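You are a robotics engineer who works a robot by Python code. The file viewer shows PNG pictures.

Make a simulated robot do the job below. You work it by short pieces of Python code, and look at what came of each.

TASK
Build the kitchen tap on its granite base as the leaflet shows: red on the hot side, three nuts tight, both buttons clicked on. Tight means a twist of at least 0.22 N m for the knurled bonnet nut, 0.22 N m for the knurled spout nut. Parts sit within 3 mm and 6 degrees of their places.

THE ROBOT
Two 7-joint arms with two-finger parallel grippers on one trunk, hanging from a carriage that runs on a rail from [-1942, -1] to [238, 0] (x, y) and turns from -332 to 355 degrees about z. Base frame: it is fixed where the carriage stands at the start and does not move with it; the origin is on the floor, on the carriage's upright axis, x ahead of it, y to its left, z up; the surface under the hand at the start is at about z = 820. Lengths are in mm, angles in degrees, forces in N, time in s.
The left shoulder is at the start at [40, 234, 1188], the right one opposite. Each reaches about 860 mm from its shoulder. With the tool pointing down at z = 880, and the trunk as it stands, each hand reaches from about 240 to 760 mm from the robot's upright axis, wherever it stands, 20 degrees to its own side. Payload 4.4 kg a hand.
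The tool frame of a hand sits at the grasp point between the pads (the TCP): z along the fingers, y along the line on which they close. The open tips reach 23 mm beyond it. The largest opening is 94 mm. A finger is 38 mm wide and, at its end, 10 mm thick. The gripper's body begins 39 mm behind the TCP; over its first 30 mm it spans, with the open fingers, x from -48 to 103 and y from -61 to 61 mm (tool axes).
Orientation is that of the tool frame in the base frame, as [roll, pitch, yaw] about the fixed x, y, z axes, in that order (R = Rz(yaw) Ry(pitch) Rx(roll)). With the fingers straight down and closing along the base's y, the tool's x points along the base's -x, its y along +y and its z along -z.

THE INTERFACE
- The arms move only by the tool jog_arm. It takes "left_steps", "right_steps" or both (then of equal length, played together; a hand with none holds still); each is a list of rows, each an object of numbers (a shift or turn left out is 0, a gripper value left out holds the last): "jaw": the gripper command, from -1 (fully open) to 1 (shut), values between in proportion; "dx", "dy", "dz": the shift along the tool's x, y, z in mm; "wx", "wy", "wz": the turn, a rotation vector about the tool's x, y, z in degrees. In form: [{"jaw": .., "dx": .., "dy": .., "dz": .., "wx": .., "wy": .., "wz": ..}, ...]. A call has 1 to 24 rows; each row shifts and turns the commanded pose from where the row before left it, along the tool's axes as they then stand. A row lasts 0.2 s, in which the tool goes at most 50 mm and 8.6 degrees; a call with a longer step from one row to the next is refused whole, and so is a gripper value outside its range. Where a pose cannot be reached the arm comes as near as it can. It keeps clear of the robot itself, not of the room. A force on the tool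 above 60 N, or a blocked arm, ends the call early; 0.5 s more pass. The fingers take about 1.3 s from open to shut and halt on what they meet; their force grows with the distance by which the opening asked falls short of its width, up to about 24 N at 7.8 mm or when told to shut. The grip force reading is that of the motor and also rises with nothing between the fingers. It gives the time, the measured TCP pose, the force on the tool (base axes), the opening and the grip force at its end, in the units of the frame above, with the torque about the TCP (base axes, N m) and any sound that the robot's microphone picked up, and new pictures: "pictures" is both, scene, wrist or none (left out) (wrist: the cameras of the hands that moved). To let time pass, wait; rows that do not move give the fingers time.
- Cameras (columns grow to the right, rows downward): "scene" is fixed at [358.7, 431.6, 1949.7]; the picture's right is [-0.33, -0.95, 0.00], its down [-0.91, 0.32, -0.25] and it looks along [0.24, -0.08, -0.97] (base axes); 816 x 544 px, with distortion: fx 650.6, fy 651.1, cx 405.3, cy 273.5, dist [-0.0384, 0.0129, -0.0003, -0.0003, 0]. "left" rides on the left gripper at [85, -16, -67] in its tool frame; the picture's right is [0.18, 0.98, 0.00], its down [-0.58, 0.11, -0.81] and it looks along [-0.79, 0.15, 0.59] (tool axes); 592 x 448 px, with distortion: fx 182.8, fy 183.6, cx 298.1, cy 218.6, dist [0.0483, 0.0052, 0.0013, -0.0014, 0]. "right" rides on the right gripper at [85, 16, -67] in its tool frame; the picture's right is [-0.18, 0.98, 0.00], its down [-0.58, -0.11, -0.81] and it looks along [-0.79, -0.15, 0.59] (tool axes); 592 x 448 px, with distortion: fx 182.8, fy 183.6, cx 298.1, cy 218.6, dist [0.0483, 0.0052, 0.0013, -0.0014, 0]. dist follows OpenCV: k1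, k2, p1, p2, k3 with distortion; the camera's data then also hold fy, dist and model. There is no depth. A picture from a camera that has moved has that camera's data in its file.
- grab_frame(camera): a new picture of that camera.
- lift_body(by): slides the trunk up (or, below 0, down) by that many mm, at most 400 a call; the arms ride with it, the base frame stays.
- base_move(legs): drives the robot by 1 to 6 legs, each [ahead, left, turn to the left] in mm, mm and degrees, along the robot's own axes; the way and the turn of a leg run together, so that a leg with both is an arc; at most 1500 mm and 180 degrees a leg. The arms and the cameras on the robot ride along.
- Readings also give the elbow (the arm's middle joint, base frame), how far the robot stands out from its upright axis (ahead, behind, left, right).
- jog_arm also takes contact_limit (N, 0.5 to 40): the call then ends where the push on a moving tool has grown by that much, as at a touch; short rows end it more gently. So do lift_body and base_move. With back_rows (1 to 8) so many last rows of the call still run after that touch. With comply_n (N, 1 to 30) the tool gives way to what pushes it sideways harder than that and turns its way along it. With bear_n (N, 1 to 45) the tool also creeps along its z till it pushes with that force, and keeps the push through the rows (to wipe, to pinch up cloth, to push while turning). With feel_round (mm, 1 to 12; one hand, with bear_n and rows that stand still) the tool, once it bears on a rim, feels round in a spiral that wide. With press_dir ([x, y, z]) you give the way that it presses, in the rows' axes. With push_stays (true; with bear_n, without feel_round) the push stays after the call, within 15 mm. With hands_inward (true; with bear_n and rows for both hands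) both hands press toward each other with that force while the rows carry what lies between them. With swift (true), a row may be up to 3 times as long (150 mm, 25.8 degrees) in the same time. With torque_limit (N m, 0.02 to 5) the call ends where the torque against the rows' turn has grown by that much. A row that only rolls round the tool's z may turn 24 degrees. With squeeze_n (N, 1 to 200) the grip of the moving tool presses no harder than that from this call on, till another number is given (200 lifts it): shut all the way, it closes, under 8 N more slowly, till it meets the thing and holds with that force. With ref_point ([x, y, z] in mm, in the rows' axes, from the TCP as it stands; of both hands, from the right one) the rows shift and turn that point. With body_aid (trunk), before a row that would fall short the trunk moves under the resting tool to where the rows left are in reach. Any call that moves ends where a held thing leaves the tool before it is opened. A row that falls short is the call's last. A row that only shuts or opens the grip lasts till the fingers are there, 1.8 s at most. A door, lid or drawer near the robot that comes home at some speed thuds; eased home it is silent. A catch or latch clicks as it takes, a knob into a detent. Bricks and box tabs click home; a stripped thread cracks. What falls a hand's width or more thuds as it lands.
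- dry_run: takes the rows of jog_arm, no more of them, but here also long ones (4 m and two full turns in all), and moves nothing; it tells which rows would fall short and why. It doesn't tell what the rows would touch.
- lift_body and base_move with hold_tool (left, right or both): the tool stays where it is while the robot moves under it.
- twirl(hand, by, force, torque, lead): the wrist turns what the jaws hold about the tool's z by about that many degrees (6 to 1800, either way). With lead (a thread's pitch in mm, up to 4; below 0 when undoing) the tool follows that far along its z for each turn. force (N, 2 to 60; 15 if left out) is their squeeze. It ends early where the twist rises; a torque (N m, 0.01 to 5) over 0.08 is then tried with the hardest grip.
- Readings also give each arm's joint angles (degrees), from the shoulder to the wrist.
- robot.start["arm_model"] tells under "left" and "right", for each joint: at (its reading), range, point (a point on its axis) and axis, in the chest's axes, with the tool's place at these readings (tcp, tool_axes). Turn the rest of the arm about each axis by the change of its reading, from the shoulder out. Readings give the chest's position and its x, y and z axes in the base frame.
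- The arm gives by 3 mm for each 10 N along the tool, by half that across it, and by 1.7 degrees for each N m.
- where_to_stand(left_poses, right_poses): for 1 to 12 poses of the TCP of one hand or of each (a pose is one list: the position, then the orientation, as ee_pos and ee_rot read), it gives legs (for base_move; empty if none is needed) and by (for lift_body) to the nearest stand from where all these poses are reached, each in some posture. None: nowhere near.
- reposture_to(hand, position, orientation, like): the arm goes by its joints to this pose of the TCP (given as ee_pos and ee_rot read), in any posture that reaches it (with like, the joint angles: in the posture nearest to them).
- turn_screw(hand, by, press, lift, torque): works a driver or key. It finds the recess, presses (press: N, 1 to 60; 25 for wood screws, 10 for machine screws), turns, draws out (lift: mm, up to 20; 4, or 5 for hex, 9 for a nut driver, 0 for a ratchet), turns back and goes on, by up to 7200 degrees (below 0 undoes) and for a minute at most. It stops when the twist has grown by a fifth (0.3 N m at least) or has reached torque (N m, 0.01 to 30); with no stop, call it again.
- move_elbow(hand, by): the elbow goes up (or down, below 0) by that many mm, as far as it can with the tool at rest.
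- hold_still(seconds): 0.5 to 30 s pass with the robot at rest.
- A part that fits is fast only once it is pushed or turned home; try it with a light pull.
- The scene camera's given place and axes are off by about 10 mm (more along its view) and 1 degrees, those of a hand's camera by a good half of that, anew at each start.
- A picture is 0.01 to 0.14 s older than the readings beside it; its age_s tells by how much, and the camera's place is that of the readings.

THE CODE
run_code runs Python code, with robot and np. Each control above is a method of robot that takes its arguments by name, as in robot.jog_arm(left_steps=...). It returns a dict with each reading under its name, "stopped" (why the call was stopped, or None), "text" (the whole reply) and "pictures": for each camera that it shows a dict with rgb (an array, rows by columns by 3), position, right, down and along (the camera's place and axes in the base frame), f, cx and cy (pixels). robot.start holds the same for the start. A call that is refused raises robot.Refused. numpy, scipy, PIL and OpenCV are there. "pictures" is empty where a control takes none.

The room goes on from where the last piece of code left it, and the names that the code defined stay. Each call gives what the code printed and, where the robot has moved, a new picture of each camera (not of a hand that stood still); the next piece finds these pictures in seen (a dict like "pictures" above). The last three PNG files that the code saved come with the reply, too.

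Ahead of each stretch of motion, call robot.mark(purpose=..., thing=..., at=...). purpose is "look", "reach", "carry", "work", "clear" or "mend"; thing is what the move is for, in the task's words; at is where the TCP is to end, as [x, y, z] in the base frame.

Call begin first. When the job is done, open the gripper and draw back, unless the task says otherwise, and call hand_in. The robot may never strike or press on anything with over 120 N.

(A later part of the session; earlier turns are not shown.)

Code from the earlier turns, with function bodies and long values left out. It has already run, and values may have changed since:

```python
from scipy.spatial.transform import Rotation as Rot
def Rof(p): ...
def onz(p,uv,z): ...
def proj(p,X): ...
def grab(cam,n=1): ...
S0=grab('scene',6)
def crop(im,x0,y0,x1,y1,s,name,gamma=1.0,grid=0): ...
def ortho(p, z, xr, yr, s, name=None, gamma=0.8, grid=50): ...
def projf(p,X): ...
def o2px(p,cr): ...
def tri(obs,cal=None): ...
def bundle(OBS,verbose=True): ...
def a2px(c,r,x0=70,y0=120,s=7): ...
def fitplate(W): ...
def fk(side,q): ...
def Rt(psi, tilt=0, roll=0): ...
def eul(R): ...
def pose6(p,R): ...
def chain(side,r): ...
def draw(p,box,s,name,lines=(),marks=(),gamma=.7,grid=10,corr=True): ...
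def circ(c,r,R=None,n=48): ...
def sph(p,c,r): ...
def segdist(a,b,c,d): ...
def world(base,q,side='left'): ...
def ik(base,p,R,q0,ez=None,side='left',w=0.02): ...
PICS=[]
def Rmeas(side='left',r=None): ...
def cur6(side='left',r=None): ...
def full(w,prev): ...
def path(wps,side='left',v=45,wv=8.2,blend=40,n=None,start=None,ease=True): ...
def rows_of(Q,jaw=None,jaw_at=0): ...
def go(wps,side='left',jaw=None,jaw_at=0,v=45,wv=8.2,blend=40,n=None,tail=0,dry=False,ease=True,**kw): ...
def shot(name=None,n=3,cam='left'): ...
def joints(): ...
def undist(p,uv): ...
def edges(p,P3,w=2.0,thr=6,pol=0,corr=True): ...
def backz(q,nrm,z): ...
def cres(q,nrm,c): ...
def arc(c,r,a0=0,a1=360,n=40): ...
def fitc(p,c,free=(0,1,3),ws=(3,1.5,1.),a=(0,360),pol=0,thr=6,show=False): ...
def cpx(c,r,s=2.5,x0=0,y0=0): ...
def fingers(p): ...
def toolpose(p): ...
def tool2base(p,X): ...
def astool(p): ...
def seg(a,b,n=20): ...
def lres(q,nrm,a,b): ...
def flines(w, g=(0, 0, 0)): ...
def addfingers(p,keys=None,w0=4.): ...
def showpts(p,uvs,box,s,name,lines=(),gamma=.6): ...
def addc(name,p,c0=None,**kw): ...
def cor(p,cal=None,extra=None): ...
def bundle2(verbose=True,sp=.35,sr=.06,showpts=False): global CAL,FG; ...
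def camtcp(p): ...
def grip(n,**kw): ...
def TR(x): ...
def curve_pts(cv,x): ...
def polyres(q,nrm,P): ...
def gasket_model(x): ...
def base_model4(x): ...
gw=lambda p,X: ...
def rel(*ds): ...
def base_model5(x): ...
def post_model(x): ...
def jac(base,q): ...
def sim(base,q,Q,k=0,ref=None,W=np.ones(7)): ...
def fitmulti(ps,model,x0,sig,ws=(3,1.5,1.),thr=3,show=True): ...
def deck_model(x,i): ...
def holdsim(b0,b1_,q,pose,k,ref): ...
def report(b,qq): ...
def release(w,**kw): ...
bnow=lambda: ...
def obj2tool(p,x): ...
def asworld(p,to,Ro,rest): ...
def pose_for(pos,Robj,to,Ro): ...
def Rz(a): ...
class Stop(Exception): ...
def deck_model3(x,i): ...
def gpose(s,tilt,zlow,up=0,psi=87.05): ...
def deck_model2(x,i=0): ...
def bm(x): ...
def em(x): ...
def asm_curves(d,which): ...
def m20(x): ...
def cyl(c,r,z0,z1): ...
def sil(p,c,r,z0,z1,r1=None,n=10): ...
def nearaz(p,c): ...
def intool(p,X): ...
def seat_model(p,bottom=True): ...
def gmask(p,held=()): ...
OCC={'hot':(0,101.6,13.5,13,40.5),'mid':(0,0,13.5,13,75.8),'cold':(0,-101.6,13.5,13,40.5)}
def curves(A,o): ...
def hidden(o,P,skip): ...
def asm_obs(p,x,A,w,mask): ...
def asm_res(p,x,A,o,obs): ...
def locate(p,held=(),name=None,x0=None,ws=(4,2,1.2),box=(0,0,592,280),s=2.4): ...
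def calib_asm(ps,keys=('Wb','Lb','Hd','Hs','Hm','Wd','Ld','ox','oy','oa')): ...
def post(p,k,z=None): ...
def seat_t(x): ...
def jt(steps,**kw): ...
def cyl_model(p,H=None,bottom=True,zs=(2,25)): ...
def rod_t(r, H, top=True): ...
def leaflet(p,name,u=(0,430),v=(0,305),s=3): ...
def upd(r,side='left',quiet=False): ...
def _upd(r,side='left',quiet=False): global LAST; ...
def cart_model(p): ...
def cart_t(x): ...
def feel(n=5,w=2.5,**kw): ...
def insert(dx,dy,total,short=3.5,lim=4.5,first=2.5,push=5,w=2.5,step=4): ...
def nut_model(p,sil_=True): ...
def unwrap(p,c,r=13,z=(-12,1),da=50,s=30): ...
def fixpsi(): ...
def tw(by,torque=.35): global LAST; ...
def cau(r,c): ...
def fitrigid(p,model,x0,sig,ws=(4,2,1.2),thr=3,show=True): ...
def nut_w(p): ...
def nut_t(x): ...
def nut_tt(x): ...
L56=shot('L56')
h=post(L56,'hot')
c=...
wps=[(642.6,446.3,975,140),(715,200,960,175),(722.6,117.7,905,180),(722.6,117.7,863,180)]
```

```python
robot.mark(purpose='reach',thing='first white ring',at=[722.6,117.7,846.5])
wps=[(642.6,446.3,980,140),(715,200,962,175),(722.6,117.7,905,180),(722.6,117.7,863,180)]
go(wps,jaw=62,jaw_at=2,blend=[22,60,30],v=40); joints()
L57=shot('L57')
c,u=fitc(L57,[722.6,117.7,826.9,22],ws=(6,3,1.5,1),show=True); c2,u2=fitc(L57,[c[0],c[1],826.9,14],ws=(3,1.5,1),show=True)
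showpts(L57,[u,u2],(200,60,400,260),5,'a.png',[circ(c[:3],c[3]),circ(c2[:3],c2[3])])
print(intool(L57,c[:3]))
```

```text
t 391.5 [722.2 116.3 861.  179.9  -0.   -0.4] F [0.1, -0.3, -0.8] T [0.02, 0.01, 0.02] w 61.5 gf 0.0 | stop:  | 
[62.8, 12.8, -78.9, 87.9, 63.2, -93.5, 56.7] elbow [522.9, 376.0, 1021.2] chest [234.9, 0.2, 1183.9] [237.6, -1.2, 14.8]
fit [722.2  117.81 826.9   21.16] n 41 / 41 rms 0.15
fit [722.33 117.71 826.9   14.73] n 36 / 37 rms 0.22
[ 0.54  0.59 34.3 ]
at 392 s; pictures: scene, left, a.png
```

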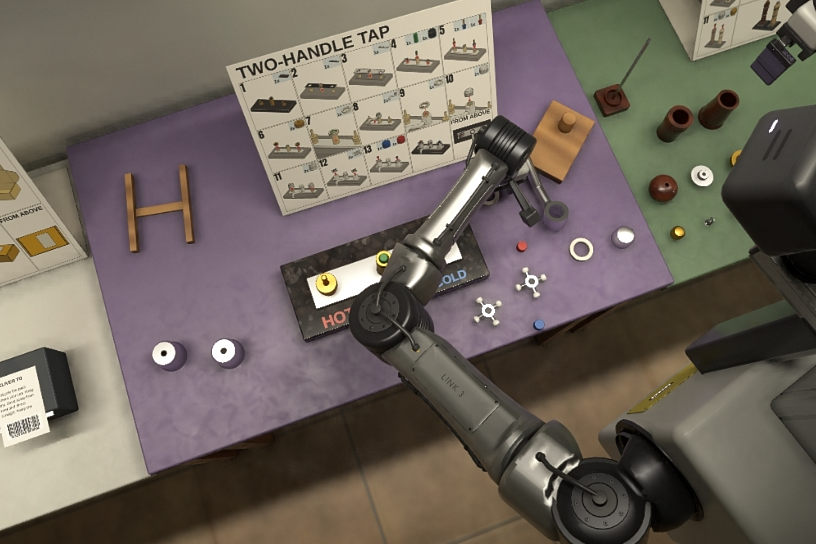

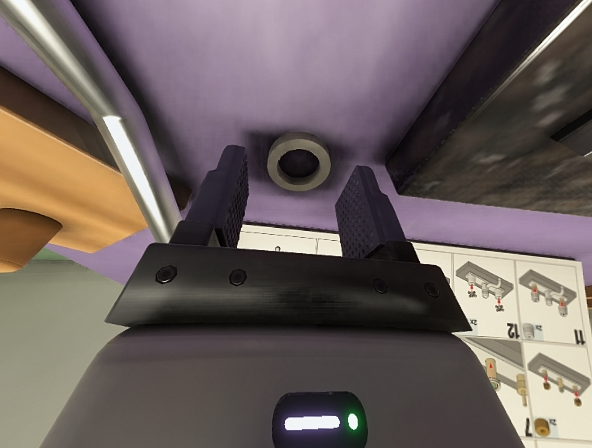

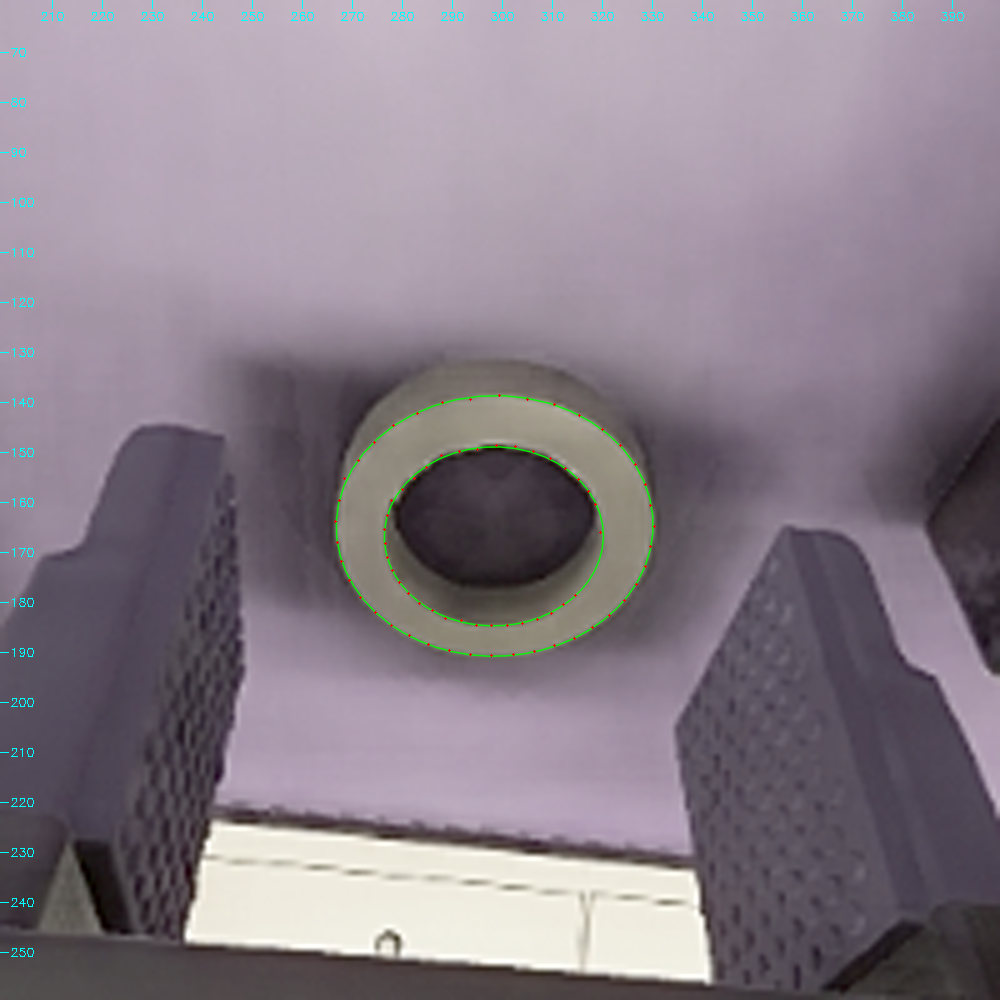

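```python
az=nearaz(L57,c[:3]); print(az)
cb,ub=fitc(L57,[c[0],c[1],820,c[3]],free=(2,),a=(az-50,az+50),ws=(2,1.2),thr=2,show=True)
cb2,ub2=fitc(L57,[c2[0],c2[1],820,c2[3]],free=(2,),a=(az+130,az+230),ws=(2,1.2),thr=2,show=True)
showpts(L57,[ub,ub2],(250,110,350,210),9,'a.png',[circ(cb[:3],cb[3]),circ(cb2[:3],cb2[3])])
leaflet(L57,'b.png',u=(0,430),v=(0,200),s=3.5)
```

```text
-169.09333139533314
fit [722.2  117.81 818.95  21.16] n 37 / 38 rms 0.18
fit [722.33 117.71 819.02  14.73] n 41 / 41 rms 0.13
at 392 s; pictures: a.png, b.png
```

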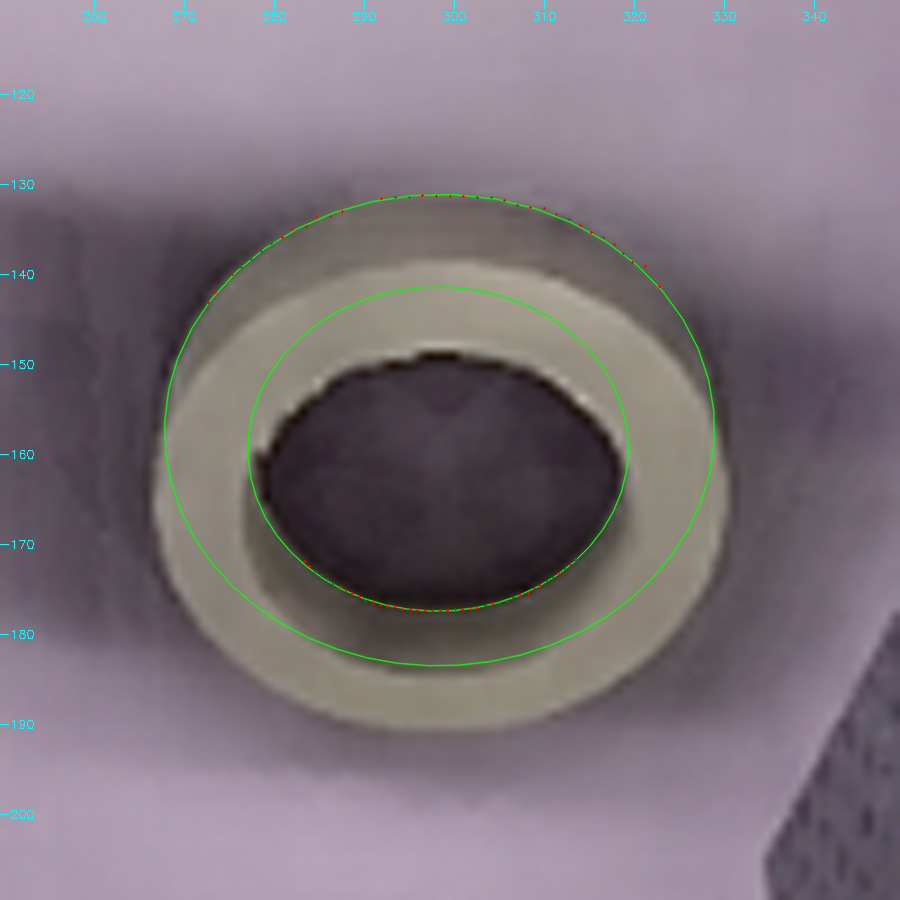

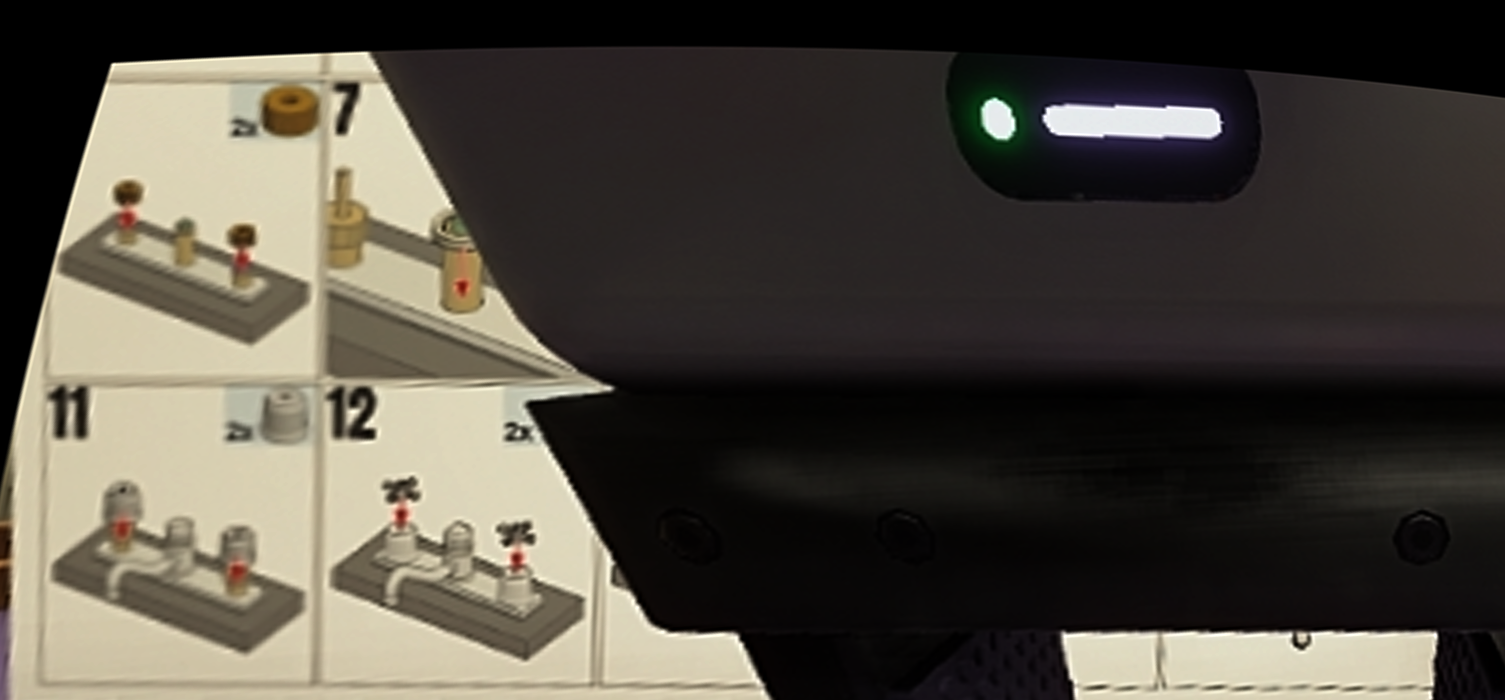

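```python
jt([(1.4,0.4,14.3,2)])
L58=shot('L58')
def ringm(x):  # x,y,ztop,R,r,h
    return x
for z in (826.9,829.5):
    a,_=fitc(L57,[722.2-(z-826.9)*.8,117.7,z,21],ws=(3,1.5,1)); b,u=fitc(L58,[a[0],a[1],z,a[3]],ws=(4,2,1)); print(z,a,b,intool(L58,b[:3]))
showpts(L58,[u],(220,100,380,260),6,'a.png',[circ(b[:3],b[3])])
```

```text
t 392.3 [722.7 118.8 846.4 179.9  -0.   -0.4] F [0.2, -1.1, 0.3] T [0.0, -0.05, -0.02] w 61.5 gf 0.0 | stop:  | 
826.9 [722.2  117.81 826.9   21.16] [723.01 118.03 826.9   21.34] [-0.63 -0.4  20.94]
829.5 [720.14 117.41 829.5   20.61] [720.59 117.6  829.5   20.7 ] [ 1.79 -0.82 18.34]
at 392 s; pictures: scene, left, a.png
```

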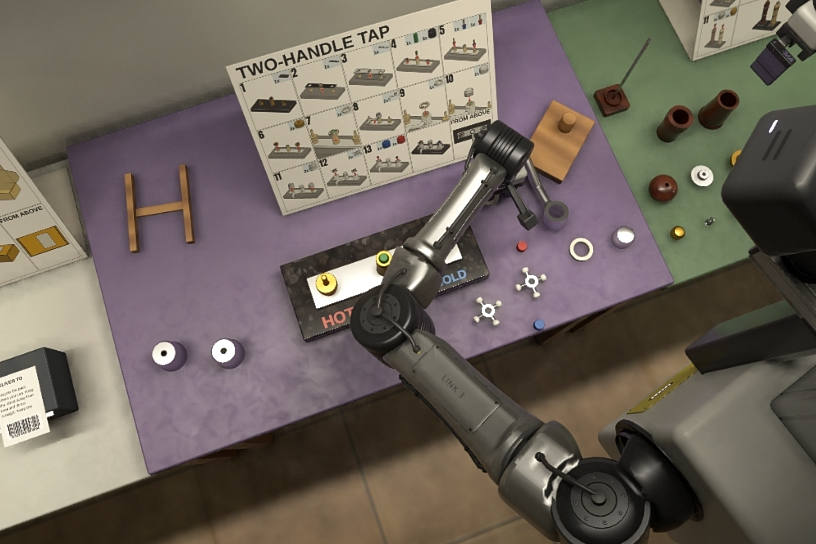

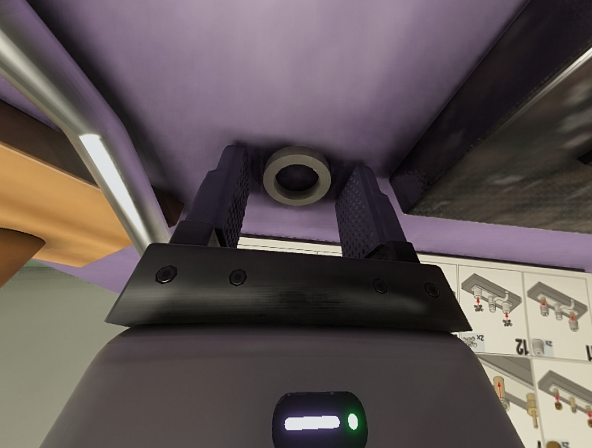

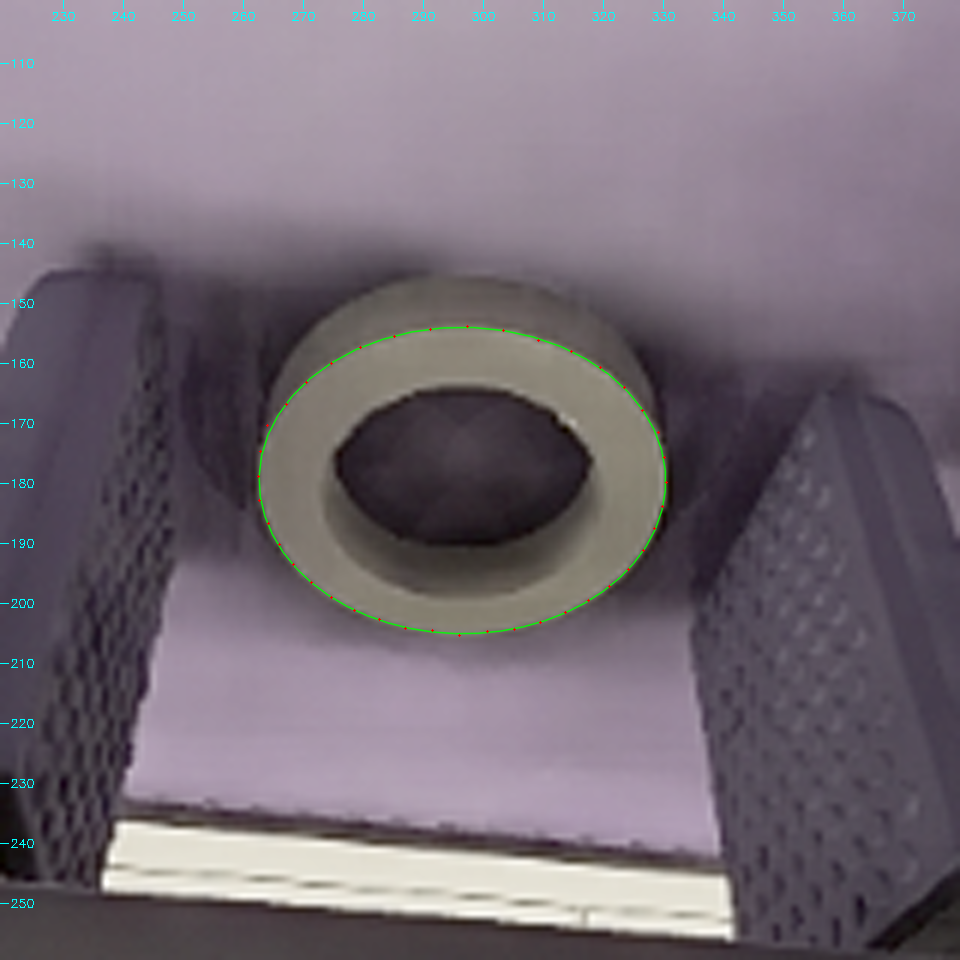

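```python
grip(12)
L59=shot('L59')
pt=astool(L59)
def heldc(p,c,free=(0,1,3),**kw):
    return fitc(astool(p),c,free,**kw)
for z in (829.5,):
    b,u=fitc(L59,[720.6,118.4,z,20.7],ws=(3,2,1),show=True); print(z,b,intool(L59,b[:3]))
showpts(L59,[u],(220,100,380,260),6,'a.png',[circ(b[:3],b[3])])
```

```text
t 394.0 [722.8 118.8 846.3 179.9  -0.   -0.4] F [-0.3, -0.4, -0.1] T [0.01, 0.03, -0.01] w 40.4 gf 11.5 | stop:  | 
fit [720.65 118.17 829.5   20.68] n 37 / 40 rms 0.22
829.5 [720.65 118.17 829.5   20.68] [ 1.83 -0.26 18.25]
at 394 s; pictures: scene, left, a.png
```

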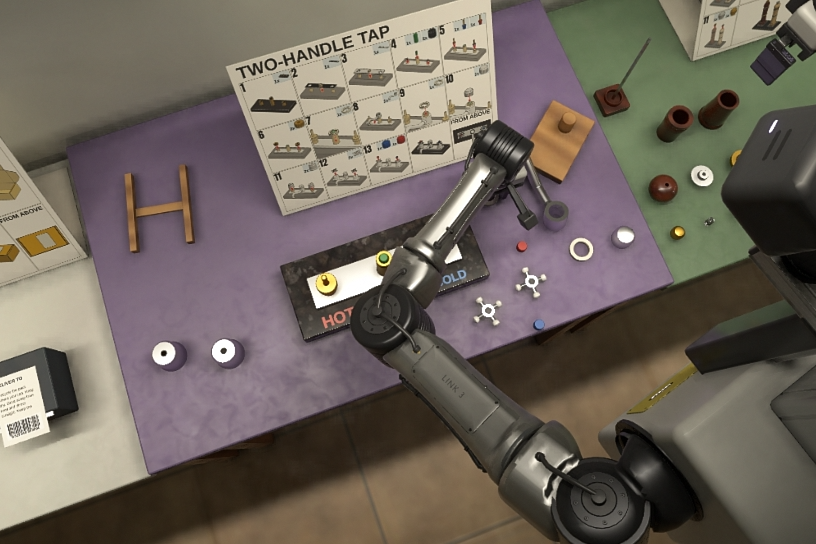

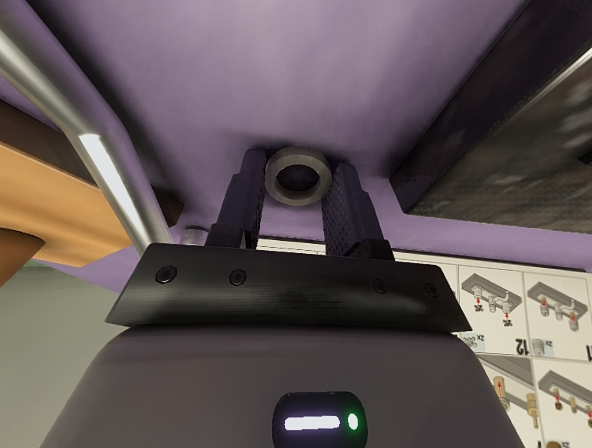

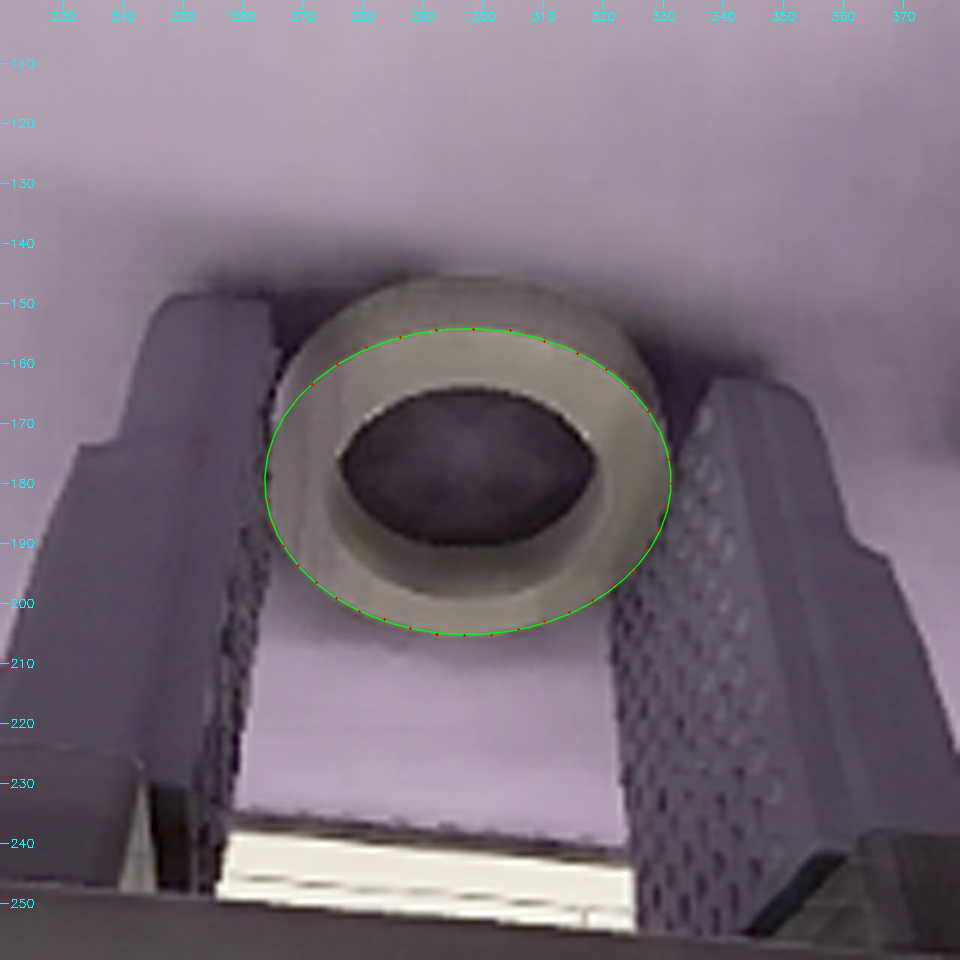

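```python
robot.mark(purpose='carry',thing='first white ring',at=[645.5,345.3,893])
wps=[(720,125,955,180),(655,325,990,180),(645.5,345.3,963,180)]
go(wps,blend=[60,25],v=40); joints()
L60=shot('L60')
SILS=['mid']
locate(L60,held=[(1.8,-.3,21.5,18,26.5)],name='a.png')
m=post(L60,'mid'); print('post',m,intool(L60,m))
def held_ring(p,ct=(1.83,-.26,18.25),R=20.68):
    t=tool2base(p,ct); b,u=fitc(p,[t[0],t[1],t[2],R],ws=(3,2,1),show=True); print('ring in tool',intool(p,b[:3])); return b,u
b,u=held_ring(L60)
showpts(L60,[u],(220,80,380,240),6,'b.png',[circ(b[:3],b[3]),circ(m,13)])
```

```text
t 396.4 [643.8 345.9 964.7 179.8   0.1   0.1] F [0.8, 1.1, 0.0] T [0.02, 0.01, -0.03] w 40.3 gf 11.9 | stop:  | 
[69.0, 48.2, -72.4, 111.1, 77.7, -96.3, 44.9] elbow [394.7, 553.7, 1094.8] chest [234.4, 0.8, 1185.4] [237.6, -1.2, 14.8]
asm [644.36 343.7  851.99  -0.04  -0.04  -0.03] n 152 / 153 rms 0.17
post [644.3  343.73 927.41] [ 0.34  0.32 38.22]
fit [642.97 343.47 947.38  20.87] n 28 / 33 rms 0.29
ring in tool [ 1.68  0.01 18.25]
at 396 s; pictures: scene, left, a.png, b.png
```

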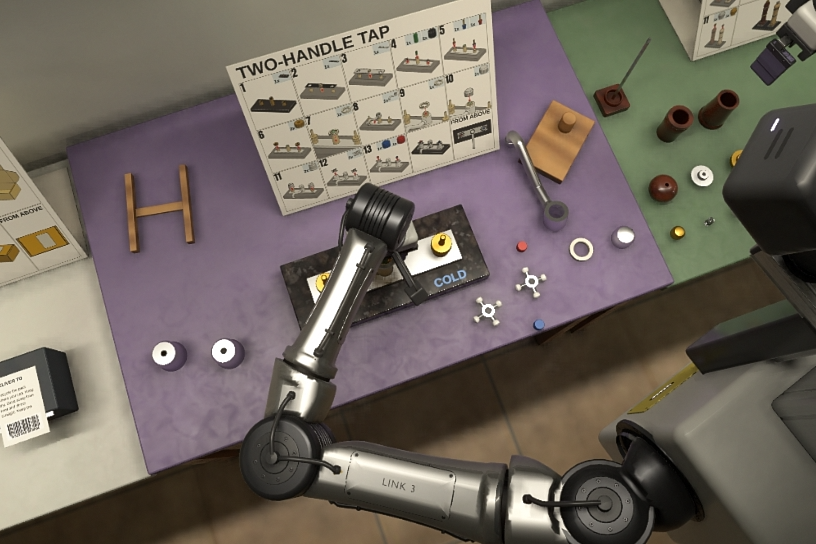

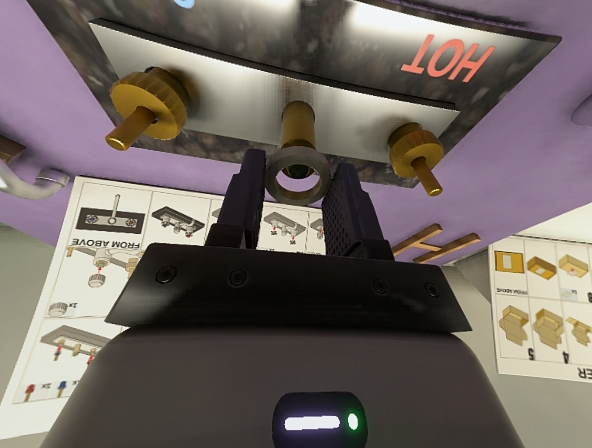

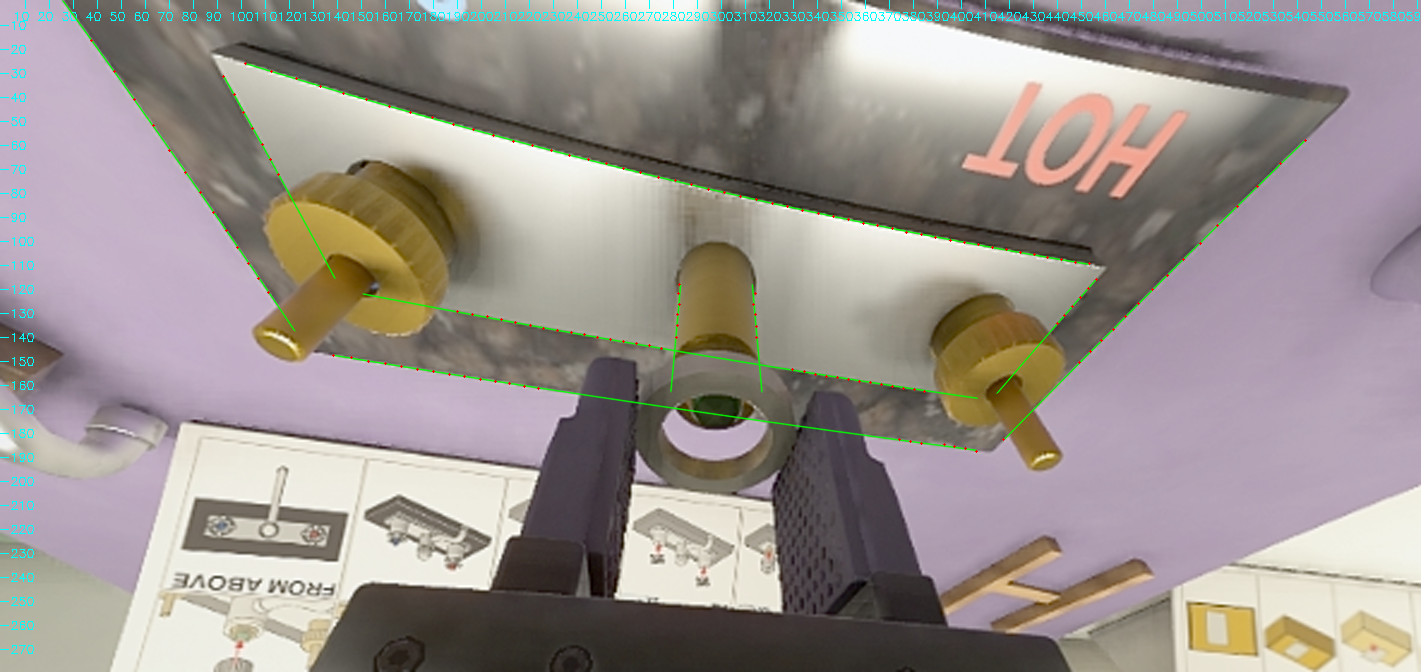

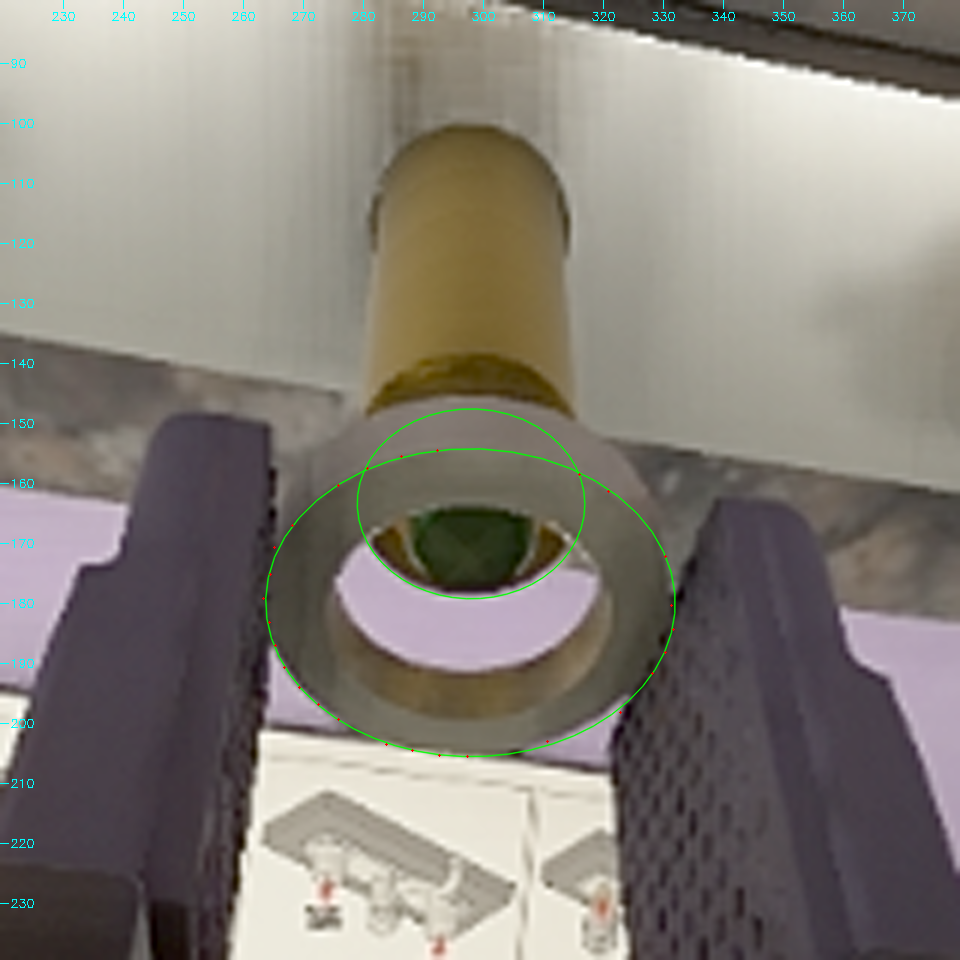

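```python
jt([(-1.4,.4,10,2)])
L61=shot('L61'); locate(L61,held=[(1.8,-.3,21.5,18,26.5)])
m=post(L61,'mid'); print('post',m,intool(L61,m)); b,u=held_ring(L61)
showpts(L61,[u],(220,80,380,240),6,'b.png',[circ(b[:3],b[3]),circ(m,13)])
```

```text
t 397.1 [645.2 344.3 953.6 179.8   0.2   0.1] F [1.0, 0.5, 0.2] T [-0.01, 0.03, -0.01] w 40.3 gf 11.1 | stop:  | 
asm [645.27 345.87 852.63   0.     0.01  -0.02] n 137 / 139 rms 0.19
post [645.28 345.9  928.05] [ 1.55  0.7  27.04]
fit [645.06 344.99 936.85  20.62] n 32 / 35 rms 0.20
ring in tool [ 1.81 -0.23 18.25]
at 397 s; pictures: scene, left, b.png
```

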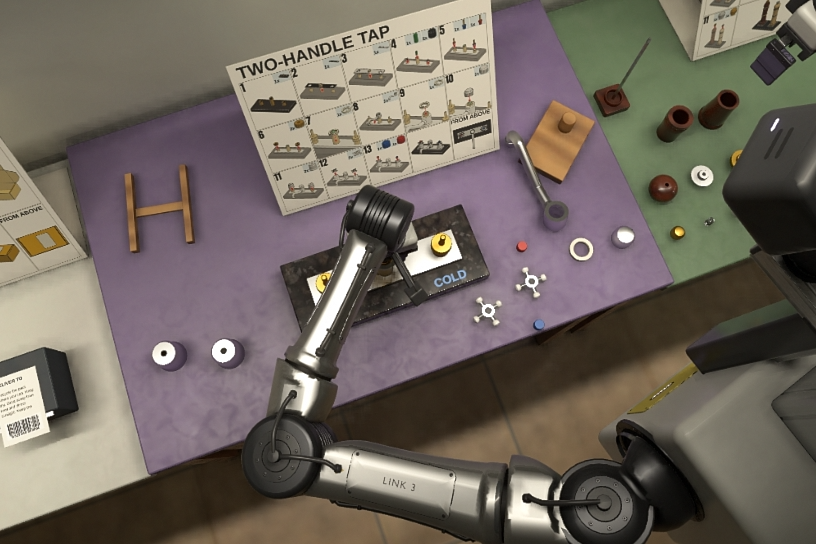

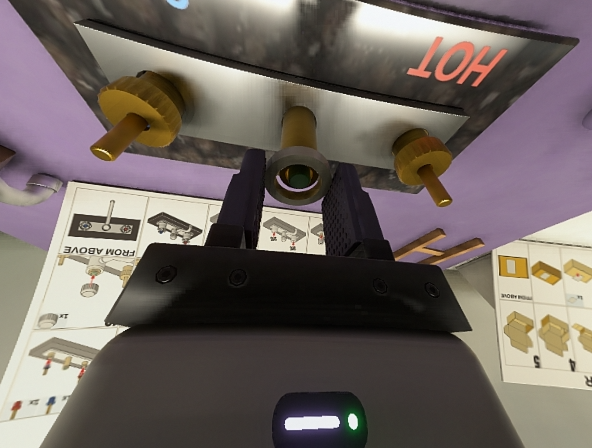

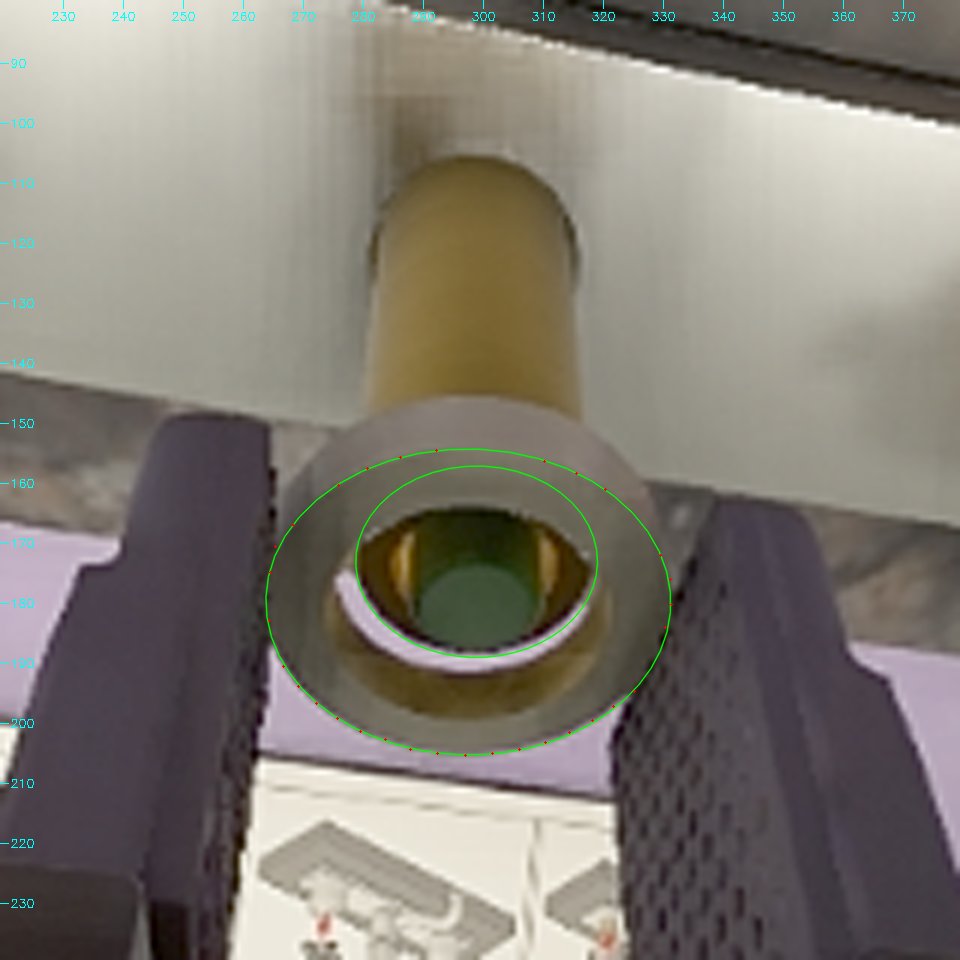

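```python
for z in (3,5,7):
    d,u=fitc(L61,[m[0],m[1],m[2]+z,7.],free=(2,3),ws=(3,1.5,1),thr=2,show=True); print(d[2]-m[2])
p=[q for q in PICS if q['name']=='L52'][0]
mm=post(p,'mid'); 
showpts(L61,[u],(270,150,330,210),14,'a.png',[circ(d[:3],d[3])],gamma=.6)
uv=projf(cor(p),mm); print(uv)
b0=(int(uv[0])-40,int(uv[1])-40,int(uv[0])+40,int(uv[1])+40)
showpts(p,[],b0,10,'b.png',[circ(mm,13),circ(mm+[0,0,3],7),circ(mm+[0,0,7],7)],gamma=.6)
```

```text
fit [645.28 345.9  933.67   7.22] n 26 / 31 rms 0.27
5.61940755610874
fit [645.28 345.9  933.67   7.22] n 26 / 31 rms 0.26
5.619401968170109
fit [645.28 345.9  934.85   6.26] n 35 / 39 rms 0.38
6.795499955878995
[112.35 147.62]
at 397 s; pictures: a.png, b.png
```

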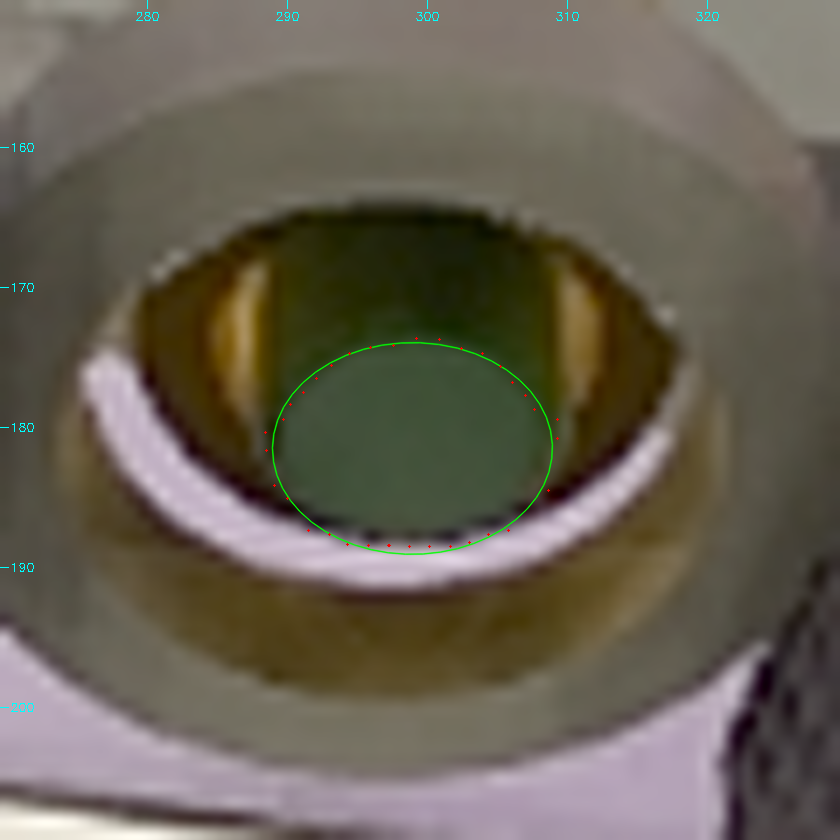

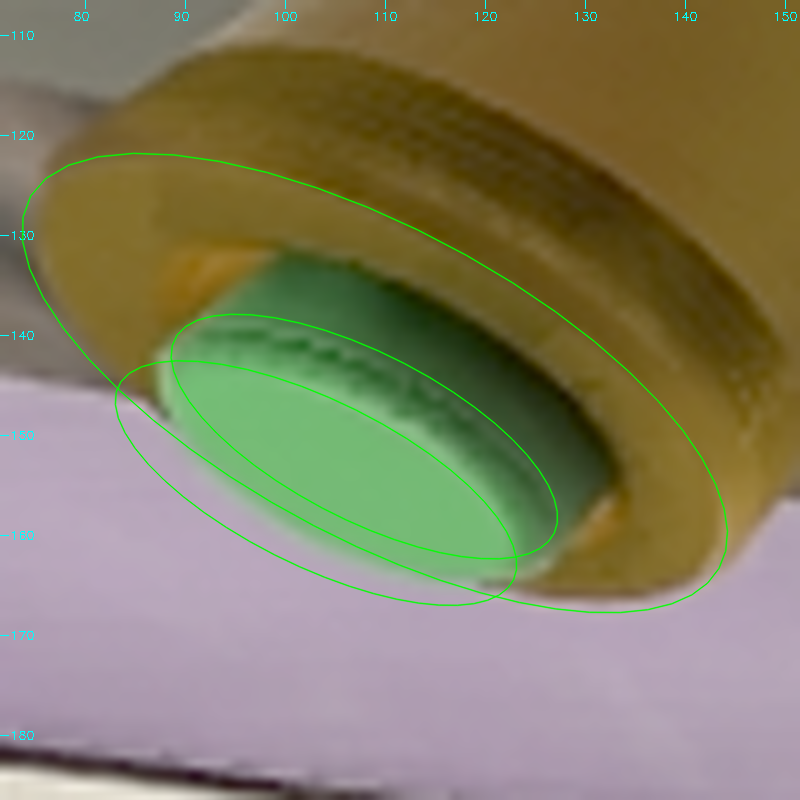

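```python
r=jt([(-.2,.8,1,1),(0,0,8,2),(0,0,48,6)],contact_limit=6)
L62=shot('L62'); locate(L62,held=[(1.8,-.3,21.5,18,26.5)])
m=post(L62,'mid',14); print('deck',m,intool(L62,m)); b,u=held_ring(L62)
```

```text
t 398.5 [646.9 346.2 947.6 180.   -0.2   0.3] F [1.9, 0.0, 0.5] T [0.0, -0.05, -0.01] w 40.1 gf 10.9 | stop: stopped in row 4 (left hand): the force on the tool changed by as much as was asked | 
asm [643.37 344.26 851.83  -0.05  -0.     0.  ] n 134 / 136 rms 0.19
deck [643.37 344.26 865.83] [ 3.91 -0.08 82.69]
fit [644.81 344.65 930.27  21.18] n 12 / 17 rms 0.25
ring in tool [ 2.32  0.01 18.25]
at 399 s; pictures: scene, left
```

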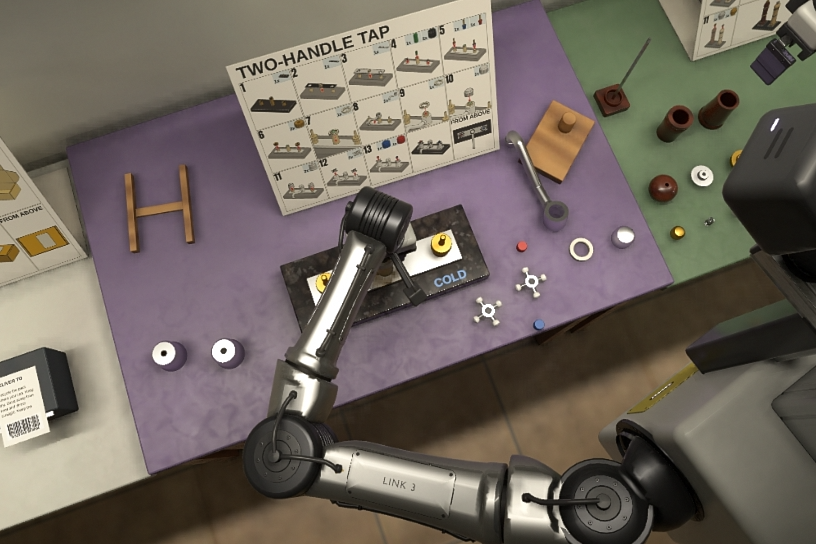

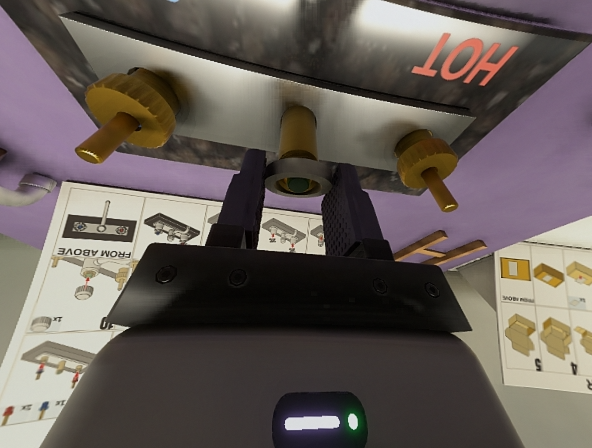

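```python
m=post(L62,'mid'); print('post',intool(L62,m))
def ringmodel(p,R=20.65,r=14.4,h=7.8):
    def model(x):
        Rm=Rot.from_euler('xy',x[3:5],degrees=True).as_matrix()
        f=lambda P: tool2base(p,P@Rm.T+x[:3])
        return [(f(arc([0,0,-h/2],R)),0),(f(arc([0,0,-h/2],r)),0),(f(arc([0,0,h/2],R,-55,55,20)),0)]
    return model
M=ringmodel(L62)
best=None
for a in (-20,-12,12,20):
    x,U=fitrigid(L62,M,[1.8,-.2,22,0,a],[1.5,.5,1.5,2,10],ws=(3,2,1.2))
    if a==-20 or a==20: showpts(L62,U,(240,130,360,220),8,'a%d.png'%a,[P for P,_ in M(x)]+[circ(m,13)])
crop(L62,240,130,360,220,8,'c.png',.7)
```

```text
post [ 3.77 -0.37 21.27]
rigid [  2.23  -0.3   21.46   0.64 -24.36] n 41 / 49 rms 0.40
rigid [  2.36  -0.41  21.22   0.14 -10.98] n 40 / 51 rms 0.40
rigid [ 2.37 -0.14 22.57 -0.45 15.59] n 40 / 59 rms 0.43
rigid [ 2.22 -0.17 20.3   1.27 24.2 ] n 94 / 96 rms 0.29
at 399 s; pictures: a-20.png, a20.png, c.png
```

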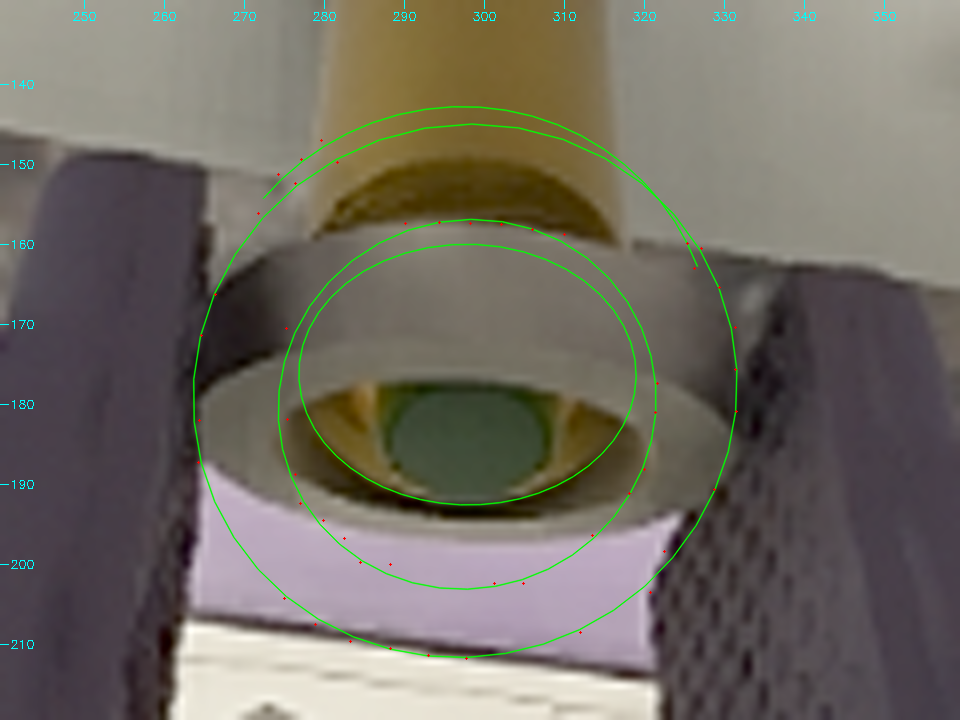

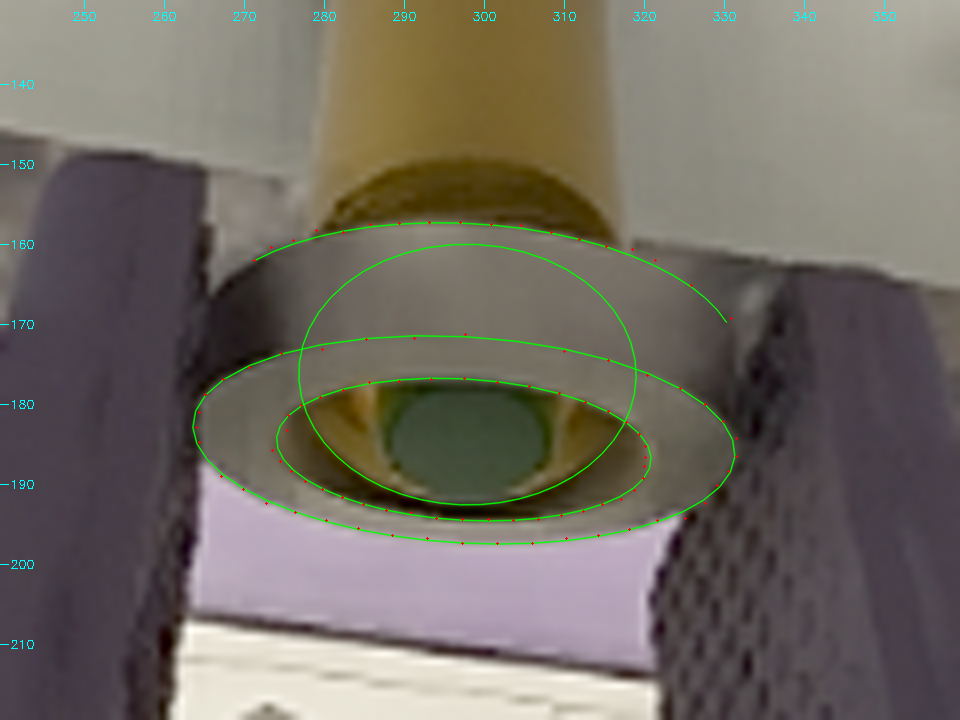

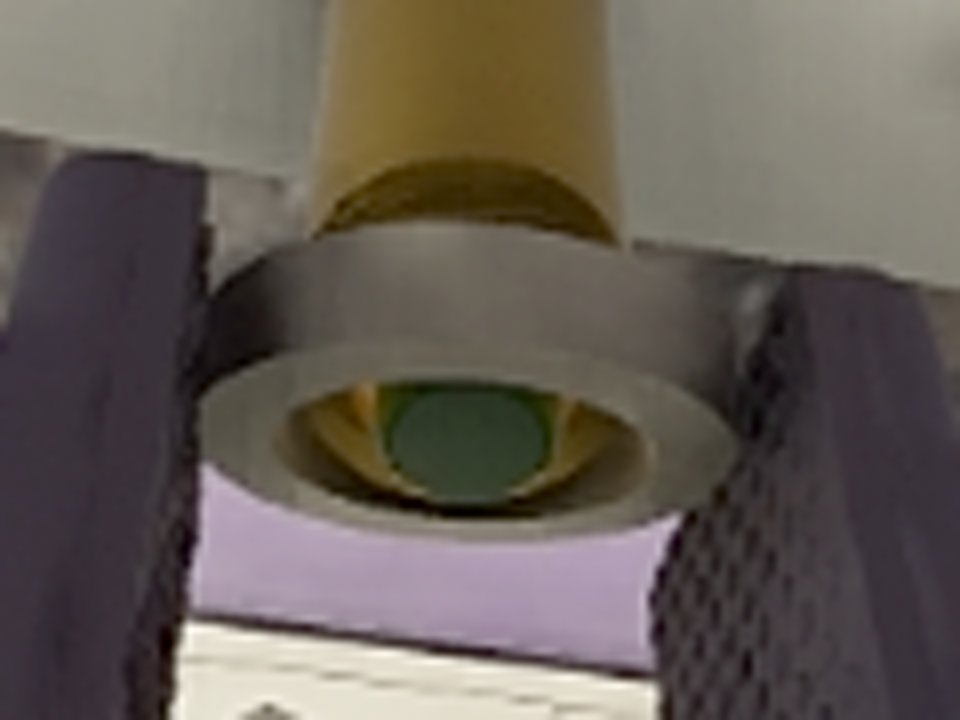

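```python
robot.mark(purpose='mend',thing='first white ring',at=[644,346,946])
r=jt([(3.0,-.2,0.5,2)],squeeze_n=5)
L63=shot('L63'); locate(L63,held=[(1.8,-.3,22,10,30)])
m=post(L63,'mid'); print('post',intool(L63,m))
M=ringmodel(L63)
res=[fitrigid(L63,M,[2.2,-.2,20.5,0,a],[1.5,.5,1.5,2,10],ws=(3,2,1.2)) for a in (2,9,16,23)]
x,U=max(res,key=lambda t:sum(len(u) for u in t[1]))
showpts(L63,U,(240,130,360,220),8,'a.png',[P for P,_ in M(x)]+[circ(m,13)])
```

```text
t 399.4 [645.  346.8 947.4 180.   -0.4   0.3] F [5.8, -1.2, -2.2] T [-0.03, -0.1, -0.04] w 40.4 gf 5.4 | stop:  | 
asm [644.86 345.23 851.68  -0.05   0.02   0.04] n 131 / 132 rms 0.18
post [ 1.5  -0.3  21.03]
rigid [ 2.89  0.17 20.81  0.45  0.65] n 45 / 57 rms 0.39
rigid [ 1.7  -0.23 19.95  0.06 16.26] n 90 / 95 rms 0.26
rigid [ 1.79 -0.26 19.85  0.05 16.36] n 88 / 98 rms 0.22
rigid [ 1.81 -0.26 19.83  0.05 16.38] n 88 / 98 rms 0.22
at 399 s; pictures: scene, a.png
```

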